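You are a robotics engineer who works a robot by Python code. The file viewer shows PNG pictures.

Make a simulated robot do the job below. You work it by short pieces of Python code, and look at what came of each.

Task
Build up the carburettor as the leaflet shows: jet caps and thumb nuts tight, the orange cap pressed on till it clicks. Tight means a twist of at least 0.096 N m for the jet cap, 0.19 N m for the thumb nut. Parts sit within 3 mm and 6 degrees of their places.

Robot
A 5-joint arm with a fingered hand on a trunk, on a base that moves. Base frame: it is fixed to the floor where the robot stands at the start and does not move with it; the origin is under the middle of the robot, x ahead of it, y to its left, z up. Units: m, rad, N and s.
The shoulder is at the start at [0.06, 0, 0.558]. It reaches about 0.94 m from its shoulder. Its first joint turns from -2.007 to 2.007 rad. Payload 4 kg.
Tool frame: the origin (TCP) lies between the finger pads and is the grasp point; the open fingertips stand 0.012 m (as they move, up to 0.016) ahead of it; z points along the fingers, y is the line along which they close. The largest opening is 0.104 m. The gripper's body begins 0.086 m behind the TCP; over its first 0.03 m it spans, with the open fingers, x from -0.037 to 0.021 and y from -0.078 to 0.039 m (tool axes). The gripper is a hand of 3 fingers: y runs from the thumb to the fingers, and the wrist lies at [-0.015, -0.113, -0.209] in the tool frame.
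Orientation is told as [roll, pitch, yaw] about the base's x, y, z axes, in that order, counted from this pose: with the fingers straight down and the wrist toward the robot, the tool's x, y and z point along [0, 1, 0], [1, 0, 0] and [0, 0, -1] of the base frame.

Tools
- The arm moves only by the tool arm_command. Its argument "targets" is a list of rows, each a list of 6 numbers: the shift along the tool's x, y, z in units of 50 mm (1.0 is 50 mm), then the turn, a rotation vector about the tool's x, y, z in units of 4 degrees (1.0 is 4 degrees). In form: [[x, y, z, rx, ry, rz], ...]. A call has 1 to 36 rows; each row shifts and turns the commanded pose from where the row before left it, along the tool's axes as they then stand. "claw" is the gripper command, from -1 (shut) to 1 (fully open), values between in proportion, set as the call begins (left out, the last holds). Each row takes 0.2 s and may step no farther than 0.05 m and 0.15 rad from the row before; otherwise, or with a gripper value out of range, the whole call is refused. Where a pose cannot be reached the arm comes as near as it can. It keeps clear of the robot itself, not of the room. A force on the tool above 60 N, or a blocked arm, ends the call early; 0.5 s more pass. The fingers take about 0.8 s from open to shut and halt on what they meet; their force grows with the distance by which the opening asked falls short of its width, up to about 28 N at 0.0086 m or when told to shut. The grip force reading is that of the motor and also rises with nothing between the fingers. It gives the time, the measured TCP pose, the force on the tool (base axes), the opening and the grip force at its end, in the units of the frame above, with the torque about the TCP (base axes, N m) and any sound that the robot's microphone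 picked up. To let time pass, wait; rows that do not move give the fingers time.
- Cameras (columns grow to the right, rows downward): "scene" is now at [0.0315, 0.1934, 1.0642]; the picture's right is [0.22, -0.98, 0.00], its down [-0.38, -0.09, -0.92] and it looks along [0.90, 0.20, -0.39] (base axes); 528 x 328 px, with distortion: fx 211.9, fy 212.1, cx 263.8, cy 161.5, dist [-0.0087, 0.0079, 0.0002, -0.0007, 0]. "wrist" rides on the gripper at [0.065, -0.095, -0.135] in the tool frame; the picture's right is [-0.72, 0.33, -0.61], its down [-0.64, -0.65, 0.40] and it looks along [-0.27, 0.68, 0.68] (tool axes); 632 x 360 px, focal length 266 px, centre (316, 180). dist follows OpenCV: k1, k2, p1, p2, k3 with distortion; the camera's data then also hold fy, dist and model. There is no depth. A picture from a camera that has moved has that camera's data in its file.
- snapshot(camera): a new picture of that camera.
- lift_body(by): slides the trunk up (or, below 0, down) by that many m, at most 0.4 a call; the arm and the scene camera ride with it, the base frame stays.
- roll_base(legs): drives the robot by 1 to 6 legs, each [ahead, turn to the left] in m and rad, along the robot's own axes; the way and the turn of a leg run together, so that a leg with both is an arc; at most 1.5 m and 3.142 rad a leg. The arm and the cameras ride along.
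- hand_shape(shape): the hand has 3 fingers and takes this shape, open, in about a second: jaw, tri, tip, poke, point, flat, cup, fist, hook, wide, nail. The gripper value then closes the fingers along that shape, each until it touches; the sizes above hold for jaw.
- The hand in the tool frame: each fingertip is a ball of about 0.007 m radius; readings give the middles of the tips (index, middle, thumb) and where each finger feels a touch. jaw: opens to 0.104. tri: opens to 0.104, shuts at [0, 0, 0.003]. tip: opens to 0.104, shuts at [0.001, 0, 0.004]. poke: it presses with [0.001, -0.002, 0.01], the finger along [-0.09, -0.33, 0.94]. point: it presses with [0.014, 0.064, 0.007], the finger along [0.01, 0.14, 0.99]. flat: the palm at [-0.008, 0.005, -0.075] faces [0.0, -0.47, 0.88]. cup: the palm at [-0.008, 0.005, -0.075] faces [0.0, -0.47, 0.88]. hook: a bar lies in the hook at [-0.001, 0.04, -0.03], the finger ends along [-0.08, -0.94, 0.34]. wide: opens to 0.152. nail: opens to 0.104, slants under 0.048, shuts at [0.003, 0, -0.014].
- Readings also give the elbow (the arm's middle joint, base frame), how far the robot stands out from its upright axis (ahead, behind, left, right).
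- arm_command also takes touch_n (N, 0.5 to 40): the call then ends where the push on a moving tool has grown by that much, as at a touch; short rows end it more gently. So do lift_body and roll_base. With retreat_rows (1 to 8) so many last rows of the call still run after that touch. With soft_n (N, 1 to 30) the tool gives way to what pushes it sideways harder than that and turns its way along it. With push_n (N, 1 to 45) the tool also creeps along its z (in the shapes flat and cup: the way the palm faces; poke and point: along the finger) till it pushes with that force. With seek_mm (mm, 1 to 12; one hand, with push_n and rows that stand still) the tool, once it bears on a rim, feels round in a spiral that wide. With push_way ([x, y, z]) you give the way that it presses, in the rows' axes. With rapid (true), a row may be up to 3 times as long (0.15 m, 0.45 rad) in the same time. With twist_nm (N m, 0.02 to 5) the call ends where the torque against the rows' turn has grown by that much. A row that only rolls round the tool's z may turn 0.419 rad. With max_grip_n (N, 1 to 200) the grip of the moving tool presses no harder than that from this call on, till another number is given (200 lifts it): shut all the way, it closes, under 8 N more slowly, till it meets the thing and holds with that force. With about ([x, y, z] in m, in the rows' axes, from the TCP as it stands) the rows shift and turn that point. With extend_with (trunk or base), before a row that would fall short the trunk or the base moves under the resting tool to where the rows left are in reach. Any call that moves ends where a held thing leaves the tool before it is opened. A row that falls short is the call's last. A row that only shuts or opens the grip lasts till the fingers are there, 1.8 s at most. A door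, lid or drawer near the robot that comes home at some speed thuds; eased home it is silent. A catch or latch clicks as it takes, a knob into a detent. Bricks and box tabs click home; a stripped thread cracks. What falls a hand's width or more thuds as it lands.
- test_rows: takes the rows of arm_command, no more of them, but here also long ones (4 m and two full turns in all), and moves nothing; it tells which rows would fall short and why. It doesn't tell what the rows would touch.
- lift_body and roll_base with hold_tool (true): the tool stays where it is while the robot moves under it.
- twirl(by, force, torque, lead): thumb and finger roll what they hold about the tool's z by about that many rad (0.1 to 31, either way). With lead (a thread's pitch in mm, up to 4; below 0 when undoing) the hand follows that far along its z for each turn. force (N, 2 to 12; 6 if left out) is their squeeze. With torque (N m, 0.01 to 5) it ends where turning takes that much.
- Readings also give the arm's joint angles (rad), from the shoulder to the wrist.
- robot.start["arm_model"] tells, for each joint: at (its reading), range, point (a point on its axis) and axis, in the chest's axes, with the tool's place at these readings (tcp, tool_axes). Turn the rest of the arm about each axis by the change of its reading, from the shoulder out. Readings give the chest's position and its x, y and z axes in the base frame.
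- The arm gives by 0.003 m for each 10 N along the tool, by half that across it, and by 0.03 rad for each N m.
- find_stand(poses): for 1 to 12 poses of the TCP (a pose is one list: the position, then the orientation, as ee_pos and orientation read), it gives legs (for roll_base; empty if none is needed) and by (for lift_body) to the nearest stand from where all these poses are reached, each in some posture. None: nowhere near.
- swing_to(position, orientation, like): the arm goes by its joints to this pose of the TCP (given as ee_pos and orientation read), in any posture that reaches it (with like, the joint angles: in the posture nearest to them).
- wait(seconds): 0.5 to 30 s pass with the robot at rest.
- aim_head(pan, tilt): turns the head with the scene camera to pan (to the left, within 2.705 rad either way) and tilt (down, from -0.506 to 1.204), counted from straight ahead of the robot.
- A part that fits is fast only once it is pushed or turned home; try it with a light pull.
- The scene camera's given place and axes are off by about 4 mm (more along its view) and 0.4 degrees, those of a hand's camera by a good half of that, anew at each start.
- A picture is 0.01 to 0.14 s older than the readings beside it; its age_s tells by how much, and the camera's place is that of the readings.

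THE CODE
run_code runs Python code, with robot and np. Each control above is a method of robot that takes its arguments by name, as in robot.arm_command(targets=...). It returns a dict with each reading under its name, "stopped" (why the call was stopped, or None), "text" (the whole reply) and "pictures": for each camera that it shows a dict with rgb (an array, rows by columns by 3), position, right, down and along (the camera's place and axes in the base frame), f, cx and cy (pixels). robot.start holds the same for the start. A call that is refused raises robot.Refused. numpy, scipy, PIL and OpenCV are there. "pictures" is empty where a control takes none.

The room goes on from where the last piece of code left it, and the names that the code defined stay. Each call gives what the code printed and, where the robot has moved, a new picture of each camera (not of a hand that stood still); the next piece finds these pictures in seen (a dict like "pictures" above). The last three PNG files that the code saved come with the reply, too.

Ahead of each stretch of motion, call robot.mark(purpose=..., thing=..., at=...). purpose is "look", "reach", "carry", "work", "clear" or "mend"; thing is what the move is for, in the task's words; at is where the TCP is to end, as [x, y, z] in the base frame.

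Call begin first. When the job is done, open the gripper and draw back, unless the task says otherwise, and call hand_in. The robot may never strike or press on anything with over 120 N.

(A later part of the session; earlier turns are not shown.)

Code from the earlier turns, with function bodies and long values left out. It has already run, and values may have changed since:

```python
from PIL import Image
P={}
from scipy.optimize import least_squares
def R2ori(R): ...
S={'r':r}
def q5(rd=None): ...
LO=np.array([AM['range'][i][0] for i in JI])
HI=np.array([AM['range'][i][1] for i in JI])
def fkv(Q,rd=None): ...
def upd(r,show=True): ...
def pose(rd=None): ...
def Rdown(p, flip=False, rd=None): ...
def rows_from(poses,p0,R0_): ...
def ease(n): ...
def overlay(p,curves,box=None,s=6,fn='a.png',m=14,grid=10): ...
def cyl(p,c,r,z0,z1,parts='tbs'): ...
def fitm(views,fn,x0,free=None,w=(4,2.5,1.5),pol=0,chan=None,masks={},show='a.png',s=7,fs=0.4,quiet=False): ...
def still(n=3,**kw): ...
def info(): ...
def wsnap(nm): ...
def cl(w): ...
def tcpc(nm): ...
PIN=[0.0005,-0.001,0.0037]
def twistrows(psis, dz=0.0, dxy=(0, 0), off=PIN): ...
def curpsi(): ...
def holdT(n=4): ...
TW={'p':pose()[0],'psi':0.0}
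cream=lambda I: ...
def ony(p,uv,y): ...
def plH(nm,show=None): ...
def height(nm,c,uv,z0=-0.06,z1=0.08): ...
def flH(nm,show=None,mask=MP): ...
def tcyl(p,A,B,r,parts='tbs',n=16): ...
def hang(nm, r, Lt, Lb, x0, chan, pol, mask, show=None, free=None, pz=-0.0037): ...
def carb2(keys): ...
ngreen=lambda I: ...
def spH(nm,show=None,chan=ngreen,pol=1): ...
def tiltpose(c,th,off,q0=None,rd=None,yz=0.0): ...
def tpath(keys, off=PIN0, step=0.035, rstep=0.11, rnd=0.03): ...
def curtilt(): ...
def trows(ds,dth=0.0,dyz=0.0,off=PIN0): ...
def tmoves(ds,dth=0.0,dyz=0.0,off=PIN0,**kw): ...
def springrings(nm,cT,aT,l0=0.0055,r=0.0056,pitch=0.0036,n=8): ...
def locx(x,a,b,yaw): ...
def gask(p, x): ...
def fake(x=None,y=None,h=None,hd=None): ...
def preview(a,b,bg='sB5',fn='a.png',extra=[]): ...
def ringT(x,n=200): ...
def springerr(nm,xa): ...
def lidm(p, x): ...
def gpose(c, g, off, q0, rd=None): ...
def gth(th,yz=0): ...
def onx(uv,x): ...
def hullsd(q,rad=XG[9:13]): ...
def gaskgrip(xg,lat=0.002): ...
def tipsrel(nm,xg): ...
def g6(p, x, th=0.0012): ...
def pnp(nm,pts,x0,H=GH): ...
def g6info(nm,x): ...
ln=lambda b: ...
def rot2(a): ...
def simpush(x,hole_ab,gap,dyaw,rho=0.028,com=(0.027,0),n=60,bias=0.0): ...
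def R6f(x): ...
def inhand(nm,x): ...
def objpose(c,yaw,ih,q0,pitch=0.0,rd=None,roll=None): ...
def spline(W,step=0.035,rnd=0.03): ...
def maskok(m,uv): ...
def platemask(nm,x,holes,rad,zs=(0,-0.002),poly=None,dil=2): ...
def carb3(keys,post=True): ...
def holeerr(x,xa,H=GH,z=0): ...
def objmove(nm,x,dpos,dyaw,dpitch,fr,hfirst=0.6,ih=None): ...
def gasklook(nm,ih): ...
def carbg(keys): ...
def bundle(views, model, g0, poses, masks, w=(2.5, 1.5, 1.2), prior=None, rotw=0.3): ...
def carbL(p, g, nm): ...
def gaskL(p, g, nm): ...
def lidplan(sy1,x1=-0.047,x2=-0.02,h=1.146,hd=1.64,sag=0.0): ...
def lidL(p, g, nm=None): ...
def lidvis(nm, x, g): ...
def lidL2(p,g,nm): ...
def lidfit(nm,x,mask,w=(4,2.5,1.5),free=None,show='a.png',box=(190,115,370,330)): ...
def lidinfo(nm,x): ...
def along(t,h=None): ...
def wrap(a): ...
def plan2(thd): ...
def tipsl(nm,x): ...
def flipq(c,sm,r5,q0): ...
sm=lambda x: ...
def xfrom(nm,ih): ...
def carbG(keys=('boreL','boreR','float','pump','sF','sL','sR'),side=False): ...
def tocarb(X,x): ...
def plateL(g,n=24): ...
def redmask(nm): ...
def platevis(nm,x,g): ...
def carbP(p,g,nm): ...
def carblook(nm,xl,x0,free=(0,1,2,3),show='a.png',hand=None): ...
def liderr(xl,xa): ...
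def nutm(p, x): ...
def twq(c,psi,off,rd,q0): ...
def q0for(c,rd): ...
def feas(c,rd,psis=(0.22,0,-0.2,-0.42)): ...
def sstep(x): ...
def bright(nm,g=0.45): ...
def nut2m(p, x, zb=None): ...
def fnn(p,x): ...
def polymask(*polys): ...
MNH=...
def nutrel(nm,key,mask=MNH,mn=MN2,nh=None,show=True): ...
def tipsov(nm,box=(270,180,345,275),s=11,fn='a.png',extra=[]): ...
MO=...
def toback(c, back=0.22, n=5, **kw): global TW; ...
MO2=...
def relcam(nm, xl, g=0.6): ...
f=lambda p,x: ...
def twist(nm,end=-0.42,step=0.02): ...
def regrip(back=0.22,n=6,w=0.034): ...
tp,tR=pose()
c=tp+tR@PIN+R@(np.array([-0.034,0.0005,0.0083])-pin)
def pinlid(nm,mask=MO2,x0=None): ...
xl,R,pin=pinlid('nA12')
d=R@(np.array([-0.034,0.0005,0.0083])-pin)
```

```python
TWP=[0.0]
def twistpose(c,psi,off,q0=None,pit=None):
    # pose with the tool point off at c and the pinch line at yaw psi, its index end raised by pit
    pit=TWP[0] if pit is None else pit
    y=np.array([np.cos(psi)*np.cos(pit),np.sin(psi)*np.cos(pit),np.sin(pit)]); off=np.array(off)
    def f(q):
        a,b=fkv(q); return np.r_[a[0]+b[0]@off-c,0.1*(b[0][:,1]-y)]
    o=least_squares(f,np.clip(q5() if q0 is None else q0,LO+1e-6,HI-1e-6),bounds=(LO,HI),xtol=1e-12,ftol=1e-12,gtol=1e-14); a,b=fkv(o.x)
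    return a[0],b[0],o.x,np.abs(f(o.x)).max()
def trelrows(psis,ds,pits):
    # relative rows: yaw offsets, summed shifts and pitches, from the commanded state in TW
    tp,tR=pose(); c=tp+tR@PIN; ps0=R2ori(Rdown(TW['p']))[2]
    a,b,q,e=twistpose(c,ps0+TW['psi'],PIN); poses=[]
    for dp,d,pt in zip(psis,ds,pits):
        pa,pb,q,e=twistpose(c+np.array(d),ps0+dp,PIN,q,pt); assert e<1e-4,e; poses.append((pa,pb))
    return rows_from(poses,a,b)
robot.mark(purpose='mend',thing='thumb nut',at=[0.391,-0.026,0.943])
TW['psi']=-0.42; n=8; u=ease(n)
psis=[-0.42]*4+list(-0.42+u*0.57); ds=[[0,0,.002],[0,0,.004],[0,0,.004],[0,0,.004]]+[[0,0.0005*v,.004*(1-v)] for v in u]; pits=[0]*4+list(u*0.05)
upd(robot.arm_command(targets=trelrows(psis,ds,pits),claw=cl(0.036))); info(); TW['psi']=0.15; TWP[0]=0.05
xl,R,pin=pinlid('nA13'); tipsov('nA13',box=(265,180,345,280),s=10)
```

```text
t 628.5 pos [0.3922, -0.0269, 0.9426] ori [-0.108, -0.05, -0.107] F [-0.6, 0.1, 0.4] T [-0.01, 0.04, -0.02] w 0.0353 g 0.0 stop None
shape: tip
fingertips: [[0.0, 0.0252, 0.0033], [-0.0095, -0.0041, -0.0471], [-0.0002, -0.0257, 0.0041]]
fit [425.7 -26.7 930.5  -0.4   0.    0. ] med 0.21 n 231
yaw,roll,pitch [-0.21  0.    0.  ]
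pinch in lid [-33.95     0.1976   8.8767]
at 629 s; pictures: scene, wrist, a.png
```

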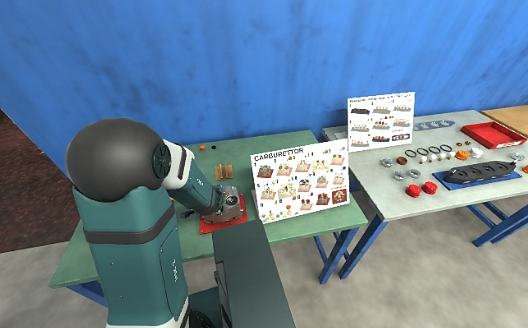

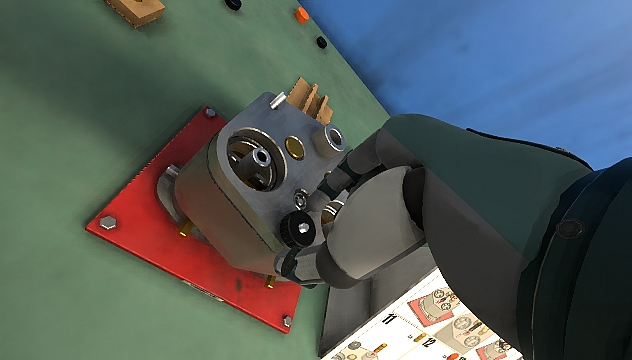

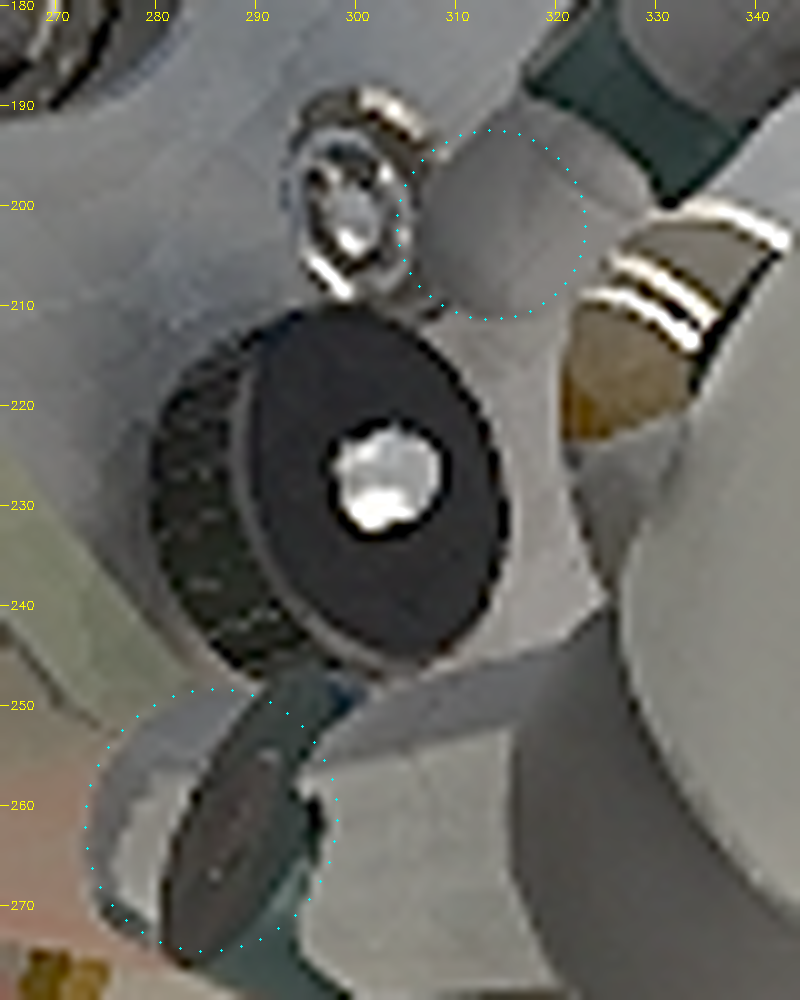

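```python
MO3=polymask([(270,253),(285,246),(302,244),(324,239),(326,215),(335,203),(320,215),(304,213),(302,195),(320,175),(345,150),(385,110),(632,110),(632,360),(420,360),(410,260),(360,300),(320,300),(270,290)])
V_=[];MM={}
for k,m in(('nA8',MO),('nA9',MO2),('nA11',MO3),('nA12',MO3),('nA13',MO3)):
    xx=lidfit(k,np.r_[0.4245,-0.0271,0.9313,-0.0018,0,0],m,free=[0,1,2,3,4,5],show=None); V_.append(relcam(k,xx)); MM[V_[-1]]=m
    tp,tR=pose(P[k]['rd']); print(k,'pinch',R6f(xx).T@(tcpc(k)+tR@PIN-xx[:3])*1000)
f=lambda p,x: cyl(p,x[:2],x[3],x[4],x[2]-0.0009,'tbs')+cyl(p,x[:2],0.00275,x[2],x[5]-0.0004,'ts')
xx=fitm(V_,f,[-0.034,0,0.012,0.0126,0.003,0.015],w=(2.5,1.5,1.2),masks=MM,show=None)
Image.fromarray(np.hstack([overlay(k,[X for X,_ in f(P[k],xx)],s=9,fn=None,box=(275,200,325,255)) for k in V_[2:]])).save('a.png')
```

```text
fit [424.5 -27.1 930.6  -1.5   0.9  -0.5] med 0.21 n 274
yaw,roll,pitch [-0.84  0.49 -0.31]
nA8 pinch [-23.7798 -11.1372   9.9189]
fit [424.2 -26.8 931.1  -1.4   0.4  -0.5] med 0.18 n 210
yaw,roll,pitch [-0.78  0.24 -0.29]
nA9 pinch [-33.8798   0.8278   8.3894]
fit [423.8 -27.4 929.9  -1.9   0.1  -0.8] med 0.21 n 303
yaw,roll,pitch [-1.06  0.07 -0.46]
nA11 pinch [-32.924   -0.3909   9.2534]
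fit [424.7 -26.7 931.6  -1.2   0.8  -0.2] med 0.2 n 204
yaw,roll,pitch [-0.71  0.47 -0.11]
nA12 pinch [-34.6417   0.9811   8.9273]
fit [425.9 -26.8 930.3  -0.4  -0.2  -0.2] med 0.2 n 237
yaw,roll,pitch [-0.23 -0.14 -0.09]
nA13 pinch [-34.1332   0.2299   9.1035]
fit [-33.7   0.7  12.5  12.6   3.5  15.5] med 0.19 n 416
at 629 s; pictures: a.png
```

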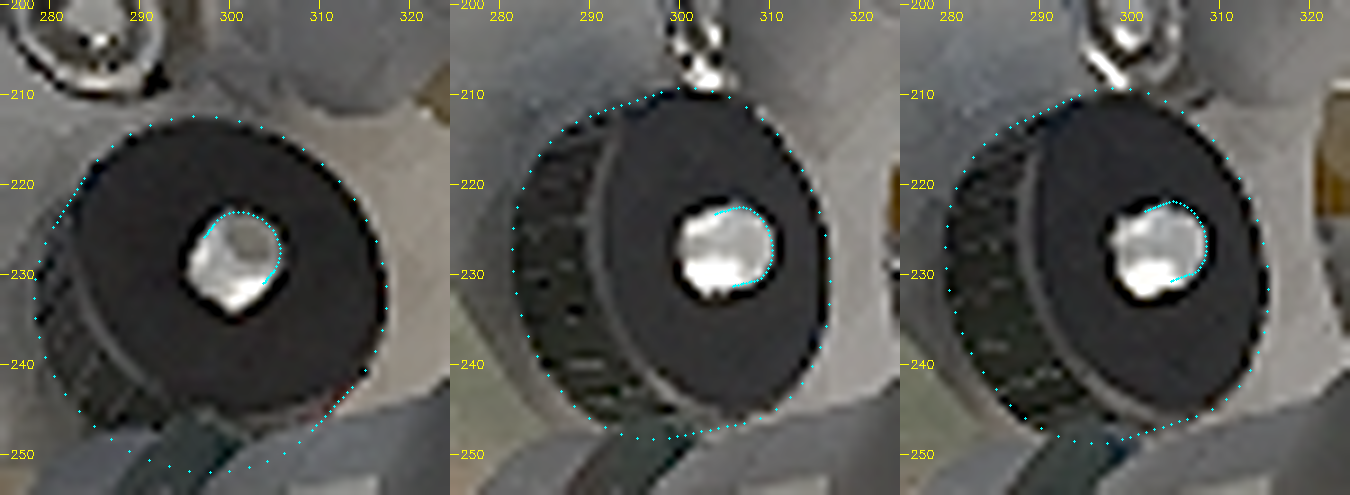

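```python
R=R6f(np.r_[0,0,0,-0.0015,0,0]); d=R@(np.array([-0.0335,0.0014,0.0076])-np.array([-0.03413,0.00023,0.0090])); print(d*1000)
robot.mark(purpose='work',thing='thumb nut',at=[0.392,-0.026,0.9415])
upd(robot.arm_command(targets=trelrows([0.15]*2,[d*0.6,d],[0.05]*2))); info()
xl,R,pin=pinlid('nA14',MO3)
```

```text
[ 0.6475  1.1604 -1.4   ]
t 629.2 pos [0.3923, -0.0254, 0.9408] ori [-0.105, -0.052, -0.108] F [0.2, 0.0, -0.3] T [-0.02, -0.01, 0.0] w 0.0353 g 0.1 stop None
shape: tip
fingertips: [[0.0, 0.0252, 0.0033], [-0.0095, -0.0041, -0.0471], [-0.0002, -0.0257, 0.0041]]
fit [425.  -26.4 931.2  -1.4   0.    0. ] med 0.28 n 231
yaw,roll,pitch [-0.78  0.    0.  ]
pinch in lid [-33.5239   1.224    7.062 ]
at 629 s; pictures: scene, wrist
```

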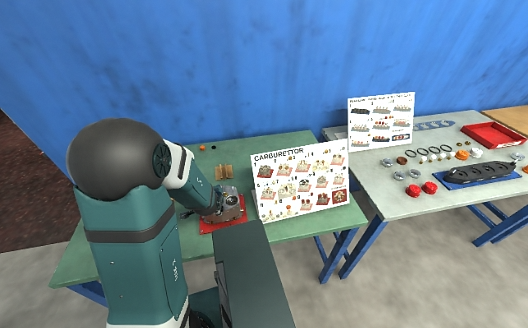

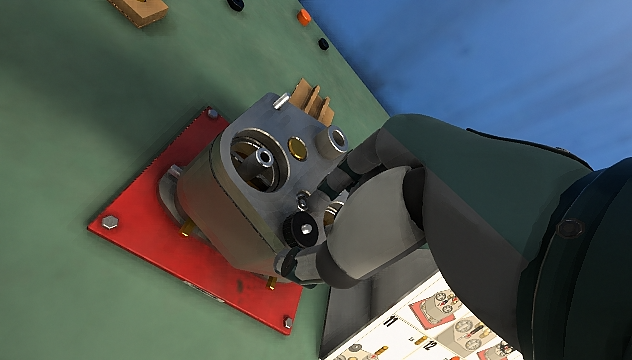

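```python
still(1,claw=-1,max_grip_n=200); info(); T0=holdT(1)
```

```text
t 634.4 pos [0.3915, -0.0277, 0.9407] ori [-0.102, -0.05, -0.111] F [-1.8, -8.3, -0.5] T [-0.03, -0.01, -0.03] w 0.0141 g 27.5 stop None
mean force: [-0.47, -1.85, -0.04]
shape: tip
fingertips: [[0.0013, 0.0114, 0.0024], [-0.0089, -0.0028, -0.0533], [-0.0032, -0.0136, 0.0017]]
touch: [[0.001, 0.011, 0.003], -, [-0.0026, -0.012, 0.0021]]
[[-0.02 -0.03 -0.04 -2.   -8.6   0.6 ]]
mean [-0.02 -0.03 -0.04 -2.   -8.6   0.6 ]
at 635 s; pictures: scene, wrist
```

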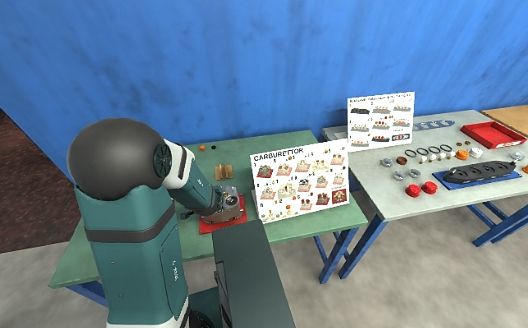

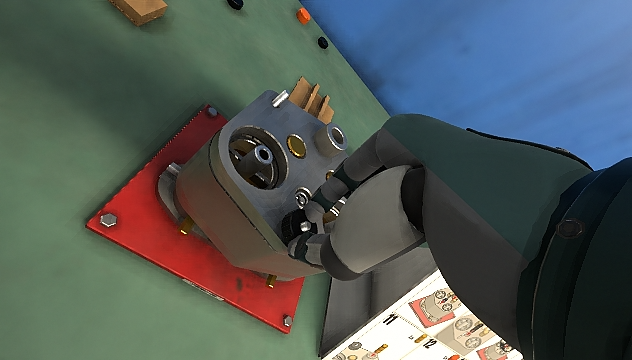

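```python
print(S['r']['text'])
xl,R,pin=pinlid('nA15',MNH)
tp,tR=pose()
for t in S['r']['fingertips'][::2]: print(R.T@(tcpc('nA15')+tR@np.array(t)-xl[:3])*1000)
nutc=[X@R.T+xl[:3] for X,_ in f({'position':R.T@(P['nA15']['position']-xl[:3])},xx)]
tipsov('nA15',box=(265,180,345,280),s=10,extra=nutc)
```

```text
time: 634.9
ee_pos: [0.3913, -0.0278, 0.9407]
orientation: [-0.102, -0.05, -0.111]
force: [-2.0, -8.6, 0.6]
mean force: [-2.47, -7.55, -0.02]
wrist_torque: [-0.02, -0.03, -0.04]
gripper_width: 0.0129
grip_force: 27.5
shape: tip
fingertips: [[0.0013, 0.0114, 0.0024], [-0.0091, -0.0031, -0.0572], [-0.0029, -0.0125, 0.0019]]
touch: [[0.0006, 0.011, 0.003], -, [-0.0018, -0.0117, 0.0025]]
joint angles: [1.868, 0.288, 0.0, 2.471, 0.0, -0.321, -0.162]
elbow: [0.1076, 0.0342, 1.4585]
trunk travel left (down, up): [-0.659, 0.331]
robot x, y, heading: [-0.0176, 0.0062, 1.625]
stands out: [0.286, 0.286, 0.326, 0.447]
chest position: [-0.0176, 0.0045, 1.1457]
chest axes: [[-0.0561, 0.9984, 0.0008], [-0.9984, -0.0561, -0.0003], [-0.0002, -0.0008, 1.0]]
head pan, tilt: [-1.85, 0.75]
fit [425.2 -27.5 930.5  -1.9   0.    0. ] med 0.19 n 215
yaw,roll,pitch [-1.08  0.    0.  ]
pinch in lid [-34.6374  -0.6127   6.6416]
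[-22.2804  -0.8215   8.4716]
[-46.4749  -2.7324   8.201 ]
at 639 s; pictures: a.png
```

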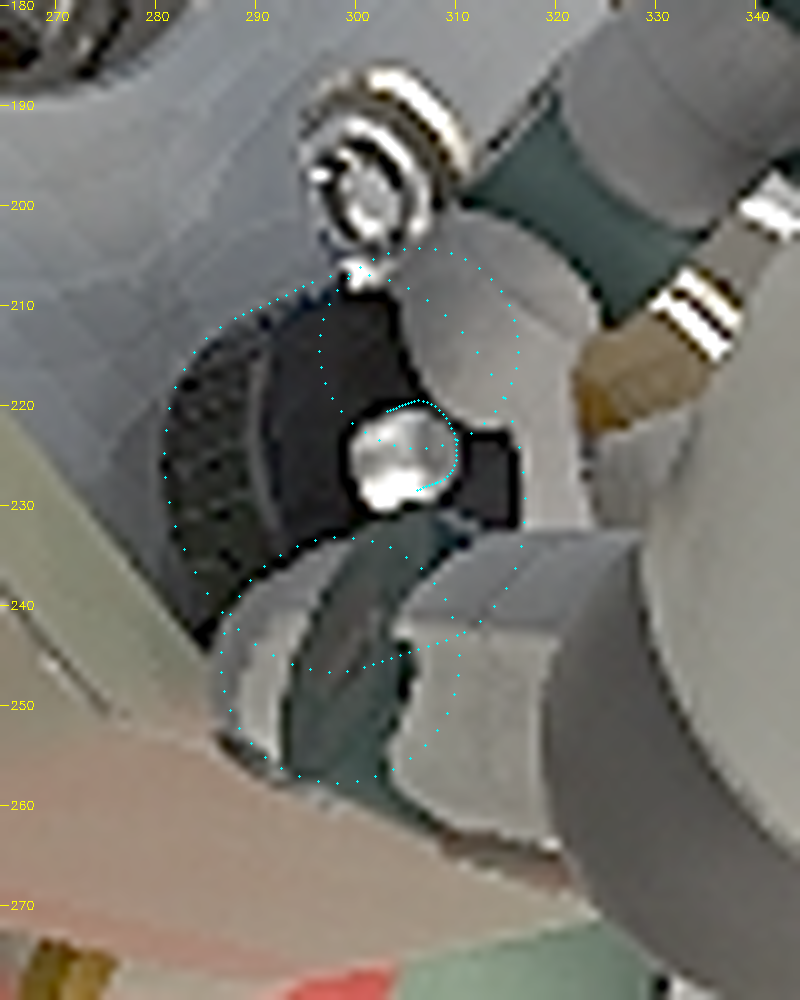

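```python
def twiststeps(goal=0.22,end=-0.42,step=0.02,k=3,dz=0.0,**kw):
    hist=[]
    while TW['psi']-step*k>=end-1e-6:
        psis=[TW['psi']-step*(i+1) for i in range(k)]
        r=upd(robot.arm_command(targets=trelrows(psis,[[0,0,dz*(i+1)/k] for i in range(k)],[TWP[0]]*k),**kw),False); TW['psi']=psis[-1]
        t=np.array(r['fingertips'])*1000
        print(r['time'],'psi %.2f/%.3f'%(TW['psi'],curpsi()),'T',r['wrist_torque'],'F',r['force'],'w',r['gripper_width'],r['grip_force'],t[0],t[2],r['ee_pos'],r['stopped'])
        hist.append(r['wrist_torque'][2])
        if r['force'][2]>5 or r['gripper_width']<0.009 or r['stopped']: return 'bad'
        if hist[-1]>=goal+0.02 or (len(hist)>1 and np.mean(hist[-2:])>=goal): return 'tight'
    return 'end'
print(twiststeps())
```

```text
643.2 psi 0.09/0.087 T [-0.04, -0.05, 0.01] F [-2.7, -11.3, -0.2] w 0.0125 27.6 [ 1.1 10.2  3.7] [ -3.9 -12.    1.3] [0.3928, -0.0287, 0.9414] None
644.1 psi 0.03/0.026 T [-0.03, -0.01, 0.05] F [-2.9, -13.2, -0.9] w 0.0124 28.0 [ 1.1 10.2  3.7] [ -3.8 -12.1   0.2] [0.3927, -0.0284, 0.9415] None
645.1 psi -0.03/-0.037 T [-0.02, 0.04, 0.16] F [-5.2, -12.5, 0.3] w 0.0121 27.6 [ 1.1 10.2  3.7] [ -4.2 -12.    2.3] [0.3926, -0.0291, 0.9416] None
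646.0 psi -0.09/-0.095 T [-0.04, 0.0, 0.19] F [-7.0, -15.5, -0.5] w 0.012 28.3 [ 1.1 10.2  3.7] [ -3.8 -12.3   1.4] [0.3903, -0.0292, 0.9415] None
647.1 psi -0.15/-0.159 T [-0.02, 0.01, -0.03] F [-0.9, -9.5, 0.0] w 0.0114 28.1 [1.  9.4 3.4] [ -6.5 -10.2   0.4] [0.3925, -0.0294, 0.9414] None
648.1 psi -0.21/-0.215 T [-0.03, 0.03, 0.0] F [-3.5, -9.6, 0.0] w 0.0106 27.7 [1.  9.4 3.4] [-8.5 -9.4 -0.2] [0.3926, -0.0293, 0.9416] None
649.0 psi -0.27/-0.272 T [-0.03, 0.03, 0.05] F [-3.7, -11.6, -0.1] w 0.0108 28.2 [1.  9.4 3.4] [-8.5 -8.5  0.3] [0.3925, -0.0292, 0.9416] None
650.1 psi -0.33/-0.334 T [-0.04, 0.07, 0.08] F [-3.4, -12.2, -0.9] w 0.0108 28.3 [1.  9.4 3.4] [-8.5 -8.5  0.3] [0.3922, -0.0297, 0.9419] None
651.3 psi -0.39/-0.391 T [-0.07, 0.03, 0.16] F [-3.9, -13.9, -0.5] w 0.0108 27.9 [1.  9.4 3.4] [-8.5 -8.5  0.3] [0.3907, -0.0301, 0.942] None
end
at 651 s; pictures: scene, wrist
```

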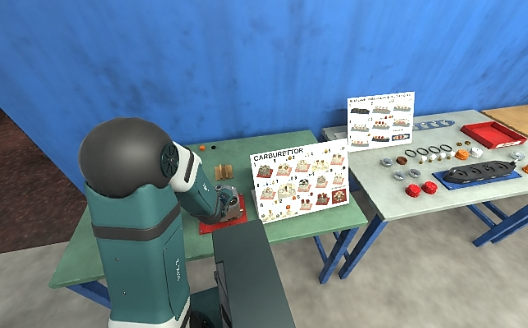

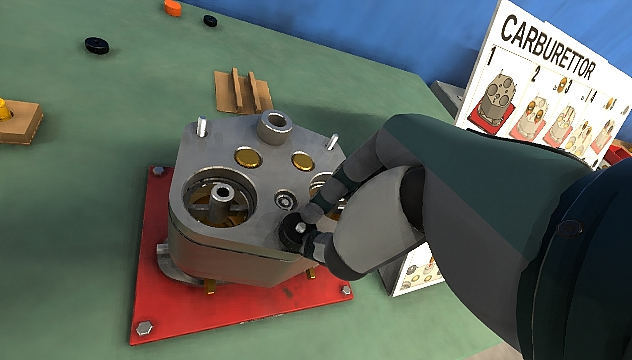

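```python
def turnback(back,d,pit=None,w=0.036,n=7,wait=3):
    pit=TWP[0] if pit is None else pit; u=np.r_[np.zeros(wait),ease(n)]; cur=TW['psi']
    upd(robot.arm_command(targets=trelrows(list(cur+u*(back-cur)),[np.array(d)*v for v in u],list(TWP[0]+u*(pit-TWP[0]))),claw=cl(w))); TW['psi']=back; TWP[0]=pit
turnback(0.15,[0,0.0018,0.0006],0.03,n=7); info()
xl,R,pin=pinlid('nA16',MO3); tipsov('nA16',box=(265,180,345,280),s=10)
```

```text
t 659.1 pos [0.4026, -0.0272, 0.9541] ori [-0.101, -0.048, -0.113] F [21.9, 2.7, 23.0] T [0.04, 0.06, -0.06] w 0.0389 g 0.1 stop None
shape: tip
fingertips: [[0.0007, 0.0253, 0.0045], [-0.0091, -0.0043, -0.0468], [0.0027, -0.0117, -0.001]]
touch: [-, -, [0.001, -0.011, 0.0071]]
fit [425.3 -27.  931.5  -1.8   0.    0. ] med 0.23 n 237
yaw,roll,pitch [-1.04  0.    0.  ]
pinch in lid [-23.0318  -0.5367  19.3456]
at 659 s; pictures: scene, wrist, a.png
```

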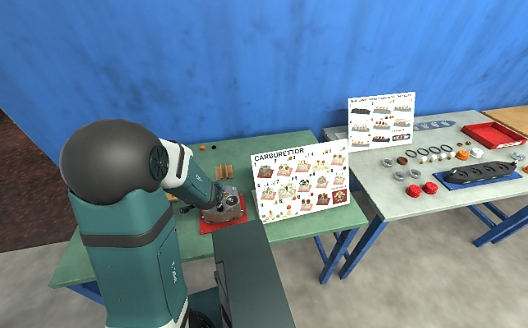

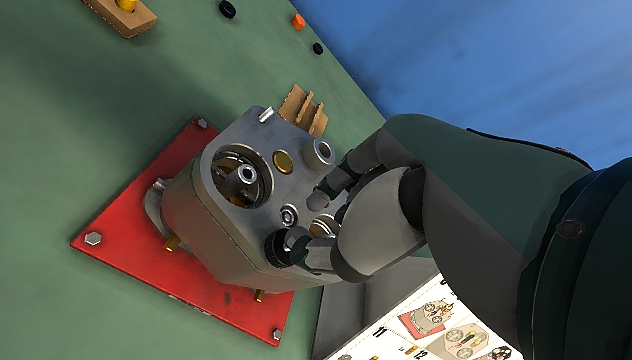

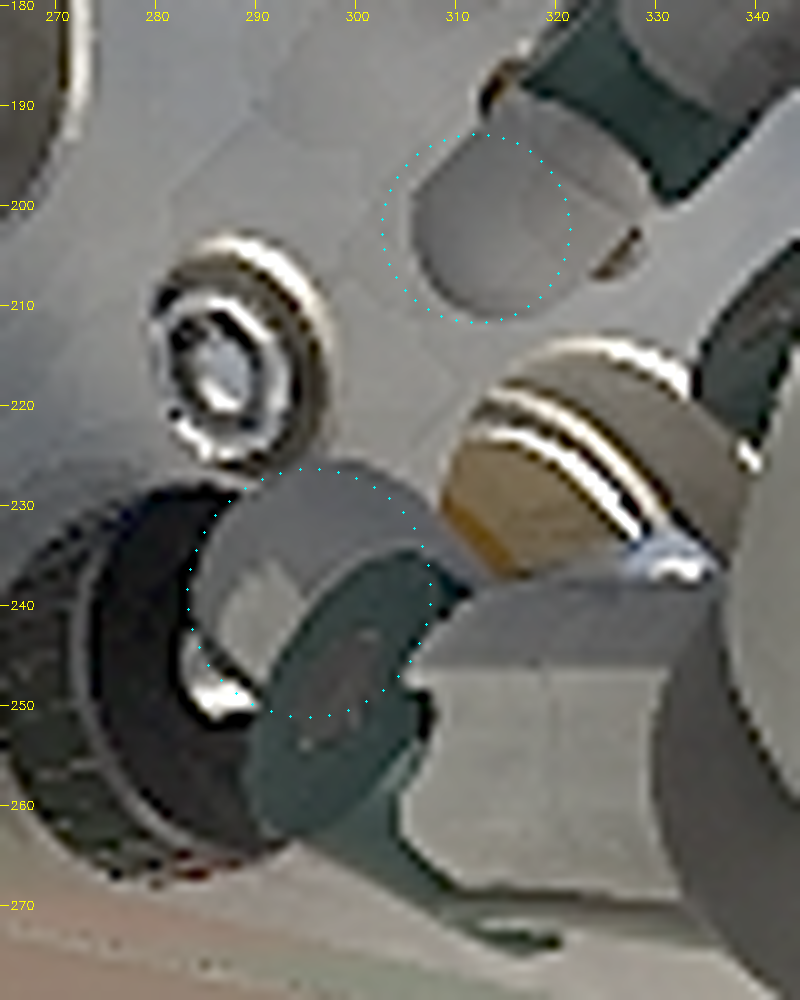

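```python
robot.mark(purpose='mend',thing='thumb nut',at=[0.392,-0.025,0.964])
ds=[[0,0,z] for z in(0.004,0.010,0.016,0.021,0.023)]
upd(robot.arm_command(targets=trelrows([0.15]*5,ds,[0.03]*5))); info()
xl,R,pin=pinlid('nA17',MO3); tipsov('nA17',box=(245,180,345,280),s=10)
```

```text
t 660.5 pos [0.3927, -0.0256, 0.9666] ori [-0.1, -0.032, -0.112] F [0.4, 0.3, -0.2] T [-0.01, -0.01, 0.01] w 0.0375 g 0.1 stop None
shape: tip
fingertips: [[0.0007, 0.0253, 0.0045], [-0.0091, -0.0043, -0.0468], [0.0005, -0.0262, 0.0028]]
fit [425.5 -26.9 932.7  -1.8   0.    0. ] med 0.2 n 252
yaw,roll,pitch [-1.05  0.    0.  ]
pinch in lid [-33.6093   1.1937  30.4396]
at 661 s; pictures: scene, wrist, a.png
```

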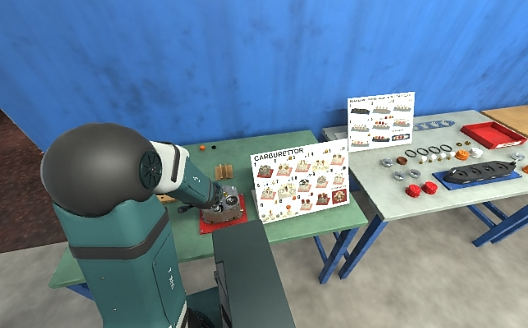

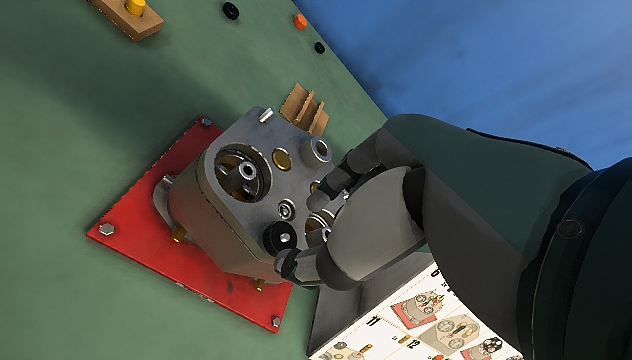

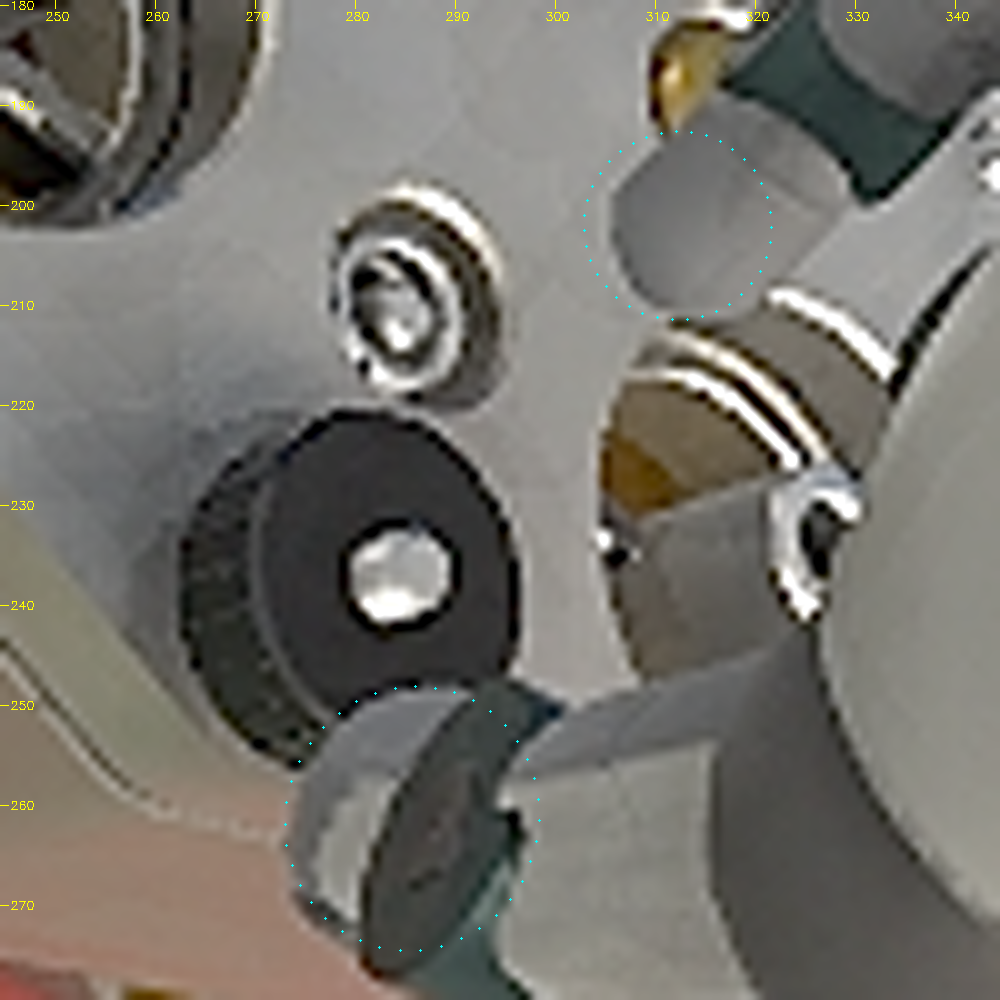

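```python
robot.mark(purpose='work',thing='thumb nut',at=[0.392,-0.0245,0.942])
d=R@(np.array([-0.0335,0.0022,0.0082])-pin); print(d*1000); u=ease(4)
upd(robot.arm_command(targets=trelrows([0.15]*4,[np.r_[d[:2]*min(1,2*v),d[2]*v] for v in u],[0.03]*4))); info()
xl,R,pin=pinlid('nA18',MO3); tipsov('nA18',box=(265,180,345,280),s=10)
```

```text
[  0.1278   1.0041 -22.2396]
t 661.8 pos [0.393, -0.0245, 0.9437] ori [-0.1, -0.031, -0.11] F [0.8, -0.3, 0.3] T [0.0, -0.01, -0.01] w 0.0369 g 0.1 stop None
shape: tip
fingertips: [[0.0007, 0.0253, 0.0045], [-0.0091, -0.0043, -0.0468], [0.0005, -0.0262, 0.0028]]
fit [425.7 -27.5 931.   -1.5   0.    0. ] med 0.22 n 227
yaw,roll,pitch [-0.88  0.    0.  ]
pinch in lid [-33.3667   2.5244   8.9229]
at 662 s; pictures: scene, wrist, a.png
```

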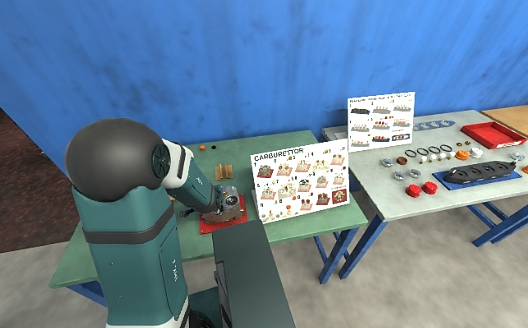

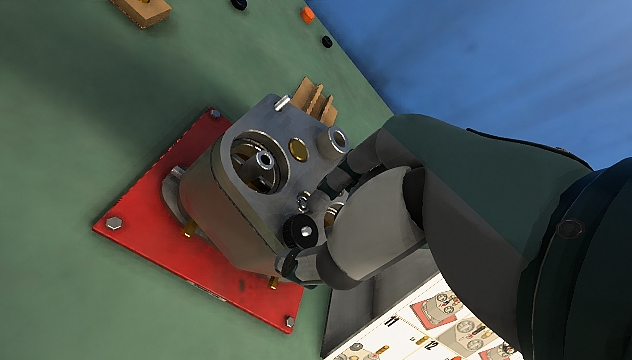

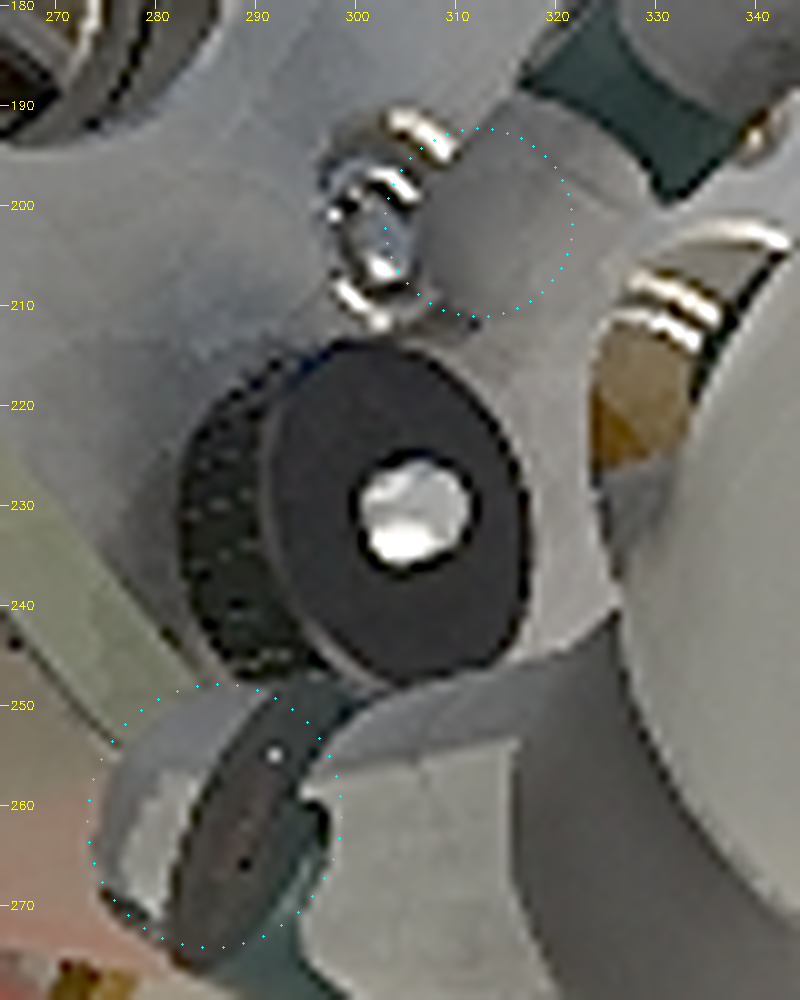

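```python
upd(robot.arm_command(targets=trelrows([0.15],[[0,-0.0002,-0.0009]],[0.03])))
still(1,claw=-1,max_grip_n=22); info(); upd(robot.wait(seconds=0.5)); info()
```

```text
t 664.7 pos [0.3931, -0.0247, 0.9417] ori [-0.099, -0.032, -0.11] F [0.5, 0.0, -0.2] T [-0.01, 0.01, 0.01] w 0.0369 g 0.0 stop None
t 666.4 pos [0.3924, -0.0245, 0.9422] ori [-0.1, -0.029, -0.109] F [0.1, 2.9, -0.7] T [0.03, 0.02, 0.04] w 0.0199 g 13.8 stop None
mean force: [0.35, 0.7, 0.17]
shape: tip
fingertips: [[0.0002, 0.0137, 0.0039], [-0.0091, -0.0028, -0.0529], [0.0005, -0.0195, 0.0038]]
touch: [[-0.0014, 0.0101, 0.0045], -, [-0.0012, -0.0136, 0.0028]]
t 666.9 pos [0.3931, -0.0234, 0.9412] ori [-0.1, -0.029, -0.109] F [0.7, 6.0, 0.0] T [0.0, 0.04, 0.05] w 0.019 g 22.1 stop None
mean force: [0.72, 3.87, -0.07]
shape: tip
fingertips: [[0.001, 0.0133, 0.0029], [-0.0072, -0.0026, -0.0567], [0.0009, -0.0179, 0.0023]]
touch: [[-0.0014, 0.0103, 0.0032], -, [-0.0007, -0.0138, 0.0024]]
at 667 s; pictures: scene, wrist
```

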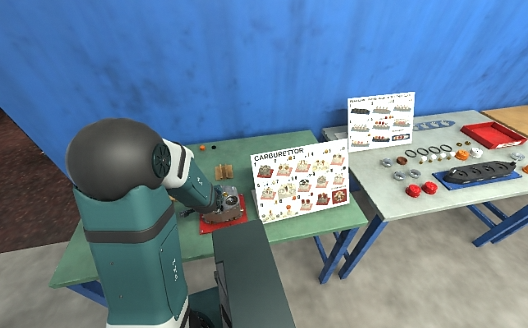

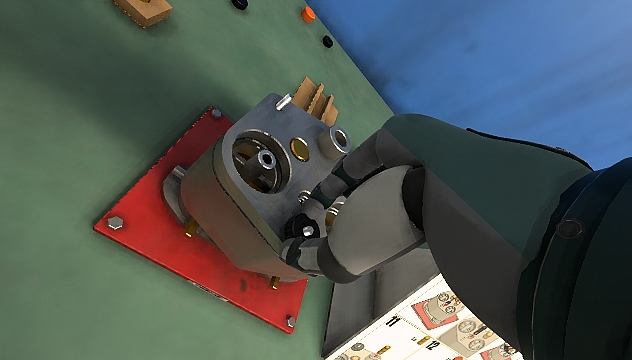

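```python
def twiststeps(goal=0.22,end=-0.42,step=0.02,k=3,dz=0.0,gain=0.00008,fbias=2.0,**kw):
    hist=[]
    while TW['psi']-step*k>=end-1e-6:
        tR=pose()[1]; ex=np.cross([0,0,1],tR[:,1]); ex/=np.linalg.norm(ex); fl=np.array(S['r']['force'])@ex-fbias
        d=-ex*np.clip(gain*fl,-0.0006,0.0006)*(abs(fl)>1.5)+[0,0,dz]
        psis=[TW['psi']-step*(i+1) for i in range(k)]
        r=upd(robot.arm_command(targets=trelrows(psis,[d*(i+1)/k for i in range(k)],[TWP[0]]*k),**kw),False); TW['psi']=psis[-1]
        t=np.array(r['fingertips'])*1000
        print(r['time'],'psi %.2f/%.3f'%(TW['psi'],curpsi()),'T',r['wrist_torque'],'F',r['force'],'w',r['gripper_width'],r['grip_force'],t[0],t[2],r['ee_pos'],r['stopped'])
        hist.append(r['wrist_torque'][2])
        if r['force'][2]>5 or t[0,1]-t[2,1]<26.5 or abs(t[2,0])>4 or r['stopped']: return 'bad'
        if hist[-1]>=goal+0.03 or (len(hist)>1 and np.mean(hist[-2:])>=goal): return 'tight'
    return 'end'
print(twiststeps())
```

```text
668.8 psi 0.09/0.097 T [0.0, 0.0, 0.01] F [-2.1, 3.7, 0.2] w 0.018 21.6 [ 5.2 12.7  3.8] [  2.  -16.9   3.4] [0.3933, -0.0233, 0.942] None
669.7 psi 0.03/0.032 T [0.02, 0.0, 0.08] F [-1.5, 4.9, 0.2] w 0.0177 21.4 [ 5.2 12.7  3.8] [  3.9 -17.5   2.6] [0.3936, -0.0231, 0.9419] None
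670.6 psi -0.03/-0.024 T [-0.01, 0.02, 0.16] F [1.8, 3.7, -0.5] w 0.0178 22.6 [ 5.2 12.7  3.8] [  3.9 -17.5   2.6] [0.3934, -0.0228, 0.942] None
671.7 psi -0.09/-0.084 T [0.0, -0.06, 0.14] F [3.0, 8.1, -0.2] w 0.0174 21.9 [ 4.1 12.4  3.4] [  3.2 -17.3   2. ] [0.3934, -0.0236, 0.9407] None
673.1 psi -0.15/-0.147 T [0.01, 0.0, -0.01] F [8.2, 1.0, -1.7] w 0.0018 21.7 [2.  1.7 2.6] [ 8.9  6.2 -4. ] [0.4016, -0.0249, 0.9431] stopped in row 3: the held thing left the tool; the commanded pose is now the measured one
bad
at 673 s; pictures: scene, wrist
```

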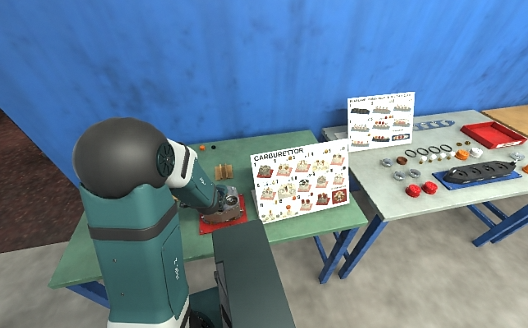

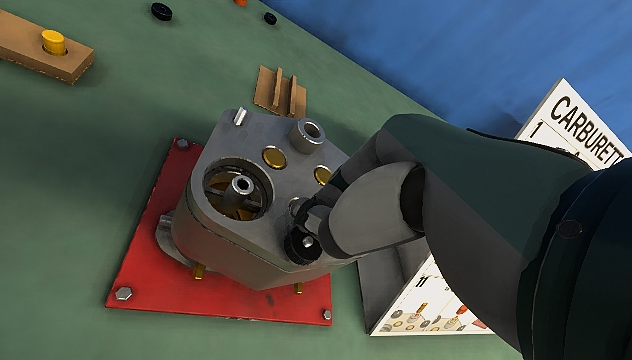

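```python
robot.mark(purpose='mend',thing='thumb nut',at=[0.392,-0.025,0.966])
TW['psi']=curpsi(); cur=TW['psi']
ds=[[0.001,0,0.004],[0.001,0,0.011],[-0.001,0,0.018],[-0.005,0,0.023],[-0.008,0,0.025],[-0.009,0,0.025]]; psis=[cur,cur,cur+0.07,cur+0.17,0.12,0.17]
upd(robot.arm_command(targets=trelrows(psis,ds,[0.03]*6))); TW['psi']=0.17
upd(robot.hand_shape(shape='jaw')); info()
```

```text
t 674.8 pos [0.3876, -0.023, 0.9676] ori [-0.116, -0.043, -0.088] F [-0.2, 0.4, 0.4] T [-0.01, -0.02, 0.02] w 0.0001 g 21.3 stop None
t 675.7 pos [0.3877, -0.0227, 0.9676] ori [-0.117, -0.042, -0.089] F [-0.1, 0.6, 0.1] T [0.0, 0.02, -0.05] w 0.0955 g 0.0 stop None
shape: jaw
fingertips: [[0.0054, 0.0525, 0.0054], [-0.0112, 0.0508, 0.0038], [0.0012, -0.0552, 0.0033]]
at 676 s; pictures: scene, wrist
```

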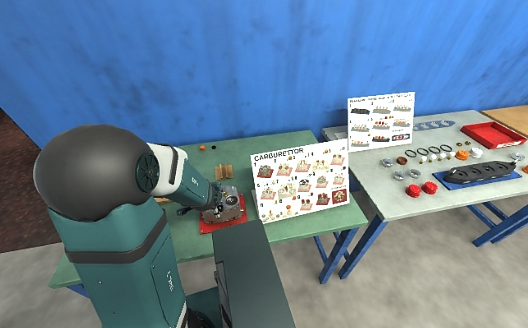

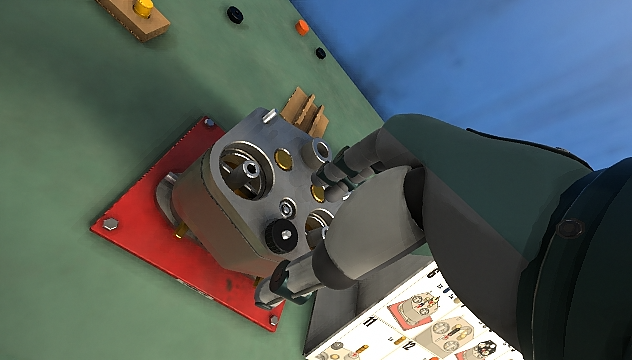

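```python
seen_=set()
for k,p in P.items():
    rd=p.get('rd')
    if rd and rd.get('shape') in('jaw','tri') and rd['time'] not in seen_:
        seen_.add(rd['time']); t=np.array(rd['fingertips'])*1000
        if rd['gripper_width']<0.06: print(k,rd['shape'],rd['gripper_width'],rd['grip_force'],t[0].round(1),t[1].round(1),t[2].round(1),[kk for kk in rd if 'touch' in kk])
MJW=polymask([(250,292),(275,262),(300,250),(320,238),(335,205),(315,190),(318,172),(345,145),(385,110),(632,110),(632,360),(420,360),(410,260),(360,300),(320,320),(250,320)])
xl,R,pin=pinlid('nA19',MJW); print(curpsi(),pose()[1][2,1],q5())
```

```text
rA2 jaw 0.0405 11.8 [ 6.2 24.7  4. ] [-10.6  24.9   3.4] [ -0.3 -30.4   2.9] ['touch']
rA3 jaw 0.0397 12.3 [ 6.7 23.7  3.9] [-10.6  24.9   3.4] [ -0.3 -30.4   2.9] ['touch']
rA4 jaw 0.0397 11.9 [ 6.7 23.7  3.9] [-10.6  24.9   3.4] [ -0.3 -30.4   2.9] ['touch']
rA5 jaw 0.0397 11.9 [ 5.9 24.9  4. ] [-10.6  24.9   3.4] [  1.  -31.    3.5] ['touch']
rA6 jaw 0.0394 12.0 [ 4.8 24.8  3.9] [-10.6  24.9   3.4] [  1.  -31.    3.5] ['touch']
rA7 jaw 0.039 12.1 [ 5.6 24.4  3.7] [-10.6  24.9   3.4] [  1.  -31.    3.5] ['touch']
rA8 jaw 0.0389 12.0 [ 5.6 24.4  3.7] [-10.   25.1   3.6] [  0.3 -31.4   2.3] ['touch']
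rB1 jaw 0.0417 11.3 [ 6.4 26.1  4.9] [-11.   25.5   4.4] [ -0.3 -32.4   3.2] ['touch']
rB2 jaw 0.0394 11.9 [ 6.4 26.1  4.9] [-11.   25.5   4.4] [ -0.1 -29.4   3.3] ['touch']
rB3 jaw 0.038 11.9 [ 7.1 24.8  4.1] [-10.9  24.3   3.5] [ -0.1 -31.1   3.2] ['touch']
rB4 jaw 0.0559 0.1 [ 5.6 33.1  3.8] [-11.   35.1   3.9] [ -0.5 -36.    3.5] []
gA3 jaw 0.0329 4.9 [ 5.1 17.9  2.2] [-10.9  18.3   2.2] [  1.2 -18.2   0.9] ['touch']
gA4 jaw 0.0075 5.6 [5.2 8.9 3.2] [-10.4   4.9   2.7] [ -0.2 -12.1   2. ] ['touch']
gA5 jaw 0.0549 0.0 [ 6.3 35.3  4.1] [-11.3  35.6   3.8] [ -0.2 -36.    2.9] []
lA0 jaw 0.0424 0.0 [ 6.  28.9  3.7] [-10.1  29.    3.2] [ -0.2 -30.6   2.6] []
lA1 jaw 0.0424 0.0 [ 6.  28.9  3.7] [-10.1  29.    3.2] [ -0.2 -30.6   2.6] []
lA2 jaw 0.0143 27.3 [ 1.9 11.3  4.2] [-12.2  14.1   4.5] [  0.1 -16.7   2.7] ['touch']
lA3 jaw 0.0106 27.9 [6.4 5.8 2.5] [-10.2  16.1   4.8] [ -1.5 -16.6   2. ] ['touch']
lA4 jaw 0.0483 0.0 [ 5.8 32.3  4.8] [-11.2  31.6   3.7] [ -0.5 -32.6   3. ] []
fit [425.1 -26.6 931.   -1.5   0.    0. ] med 0.23 n 260
yaw,roll,pitch [-0.89  0.    0.  ]
pinch in lid [-38.3979   3.1022  33.193 ]
0.1668807772887782 0.04198765308904785 [ 1.861  0.194  2.477 -0.225 -0.18 ]
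at 679 s; pictures: none, as the robot has not moved
```

```python
PINT=list(PIN); PINJ=[-0.003,-0.0005,0.0037]; PIN=PINJ
tp,tR=pose(); pin=R.T@(tcpc('nA19')+tR@PIN-xl[:3]); TWP[0]=0.04; TW['psi']=0.167
d=R@(np.array([-0.0337,0.0010,0.0085])-pin); print(d*1000); u=ease(6)
robot.mark(purpose='work',thing='thumb nut',at=[0.392,-0.0225,0.942])
upd(robot.arm_command(targets=trelrows([0.167]*6,[np.r_[d[:2]*min(1,2*v),d[2]*v] for v in u],[0.04]*6),claw=cl(0.038),max_grip_n=200)); info()
MJ5=polymask([(268,258),(283,247),(302,244),(324,239),(326,215),(335,203),(325,222),(300,212),(297,195),(320,170),(345,150),(385,110),(632,110),(632,360),(420,360),(410,260),(360,300),(320,300),(268,290)])
xl,R,pin=pinlid('nA20',MJ5); tipsov('nA20',box=(265,180,345,280),s=10)
```

```text
[  4.4932   1.3305 -25.1222]
t 681.1 pos [0.3924, -0.0226, 0.9426] ori [-0.115, -0.042, -0.087] F [-0.7, -0.8, 0.9] T [-0.03, -0.04, -0.02] w 0.0367 g 0.0 stop None
shape: jaw
fingertips: [[0.0057, 0.0221, 0.0041], [-0.0112, 0.0241, 0.0042], [0.0002, -0.0243, 0.0023]]
fit [425.1 -27.7 931.3  -1.4   0.    0. ] med 0.22 n 187
yaw,roll,pitch [-0.83  0.    0.  ]
pinch in lid [-33.9429   1.206    8.4454]
at 681 s; pictures: scene, wrist, a.png
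```

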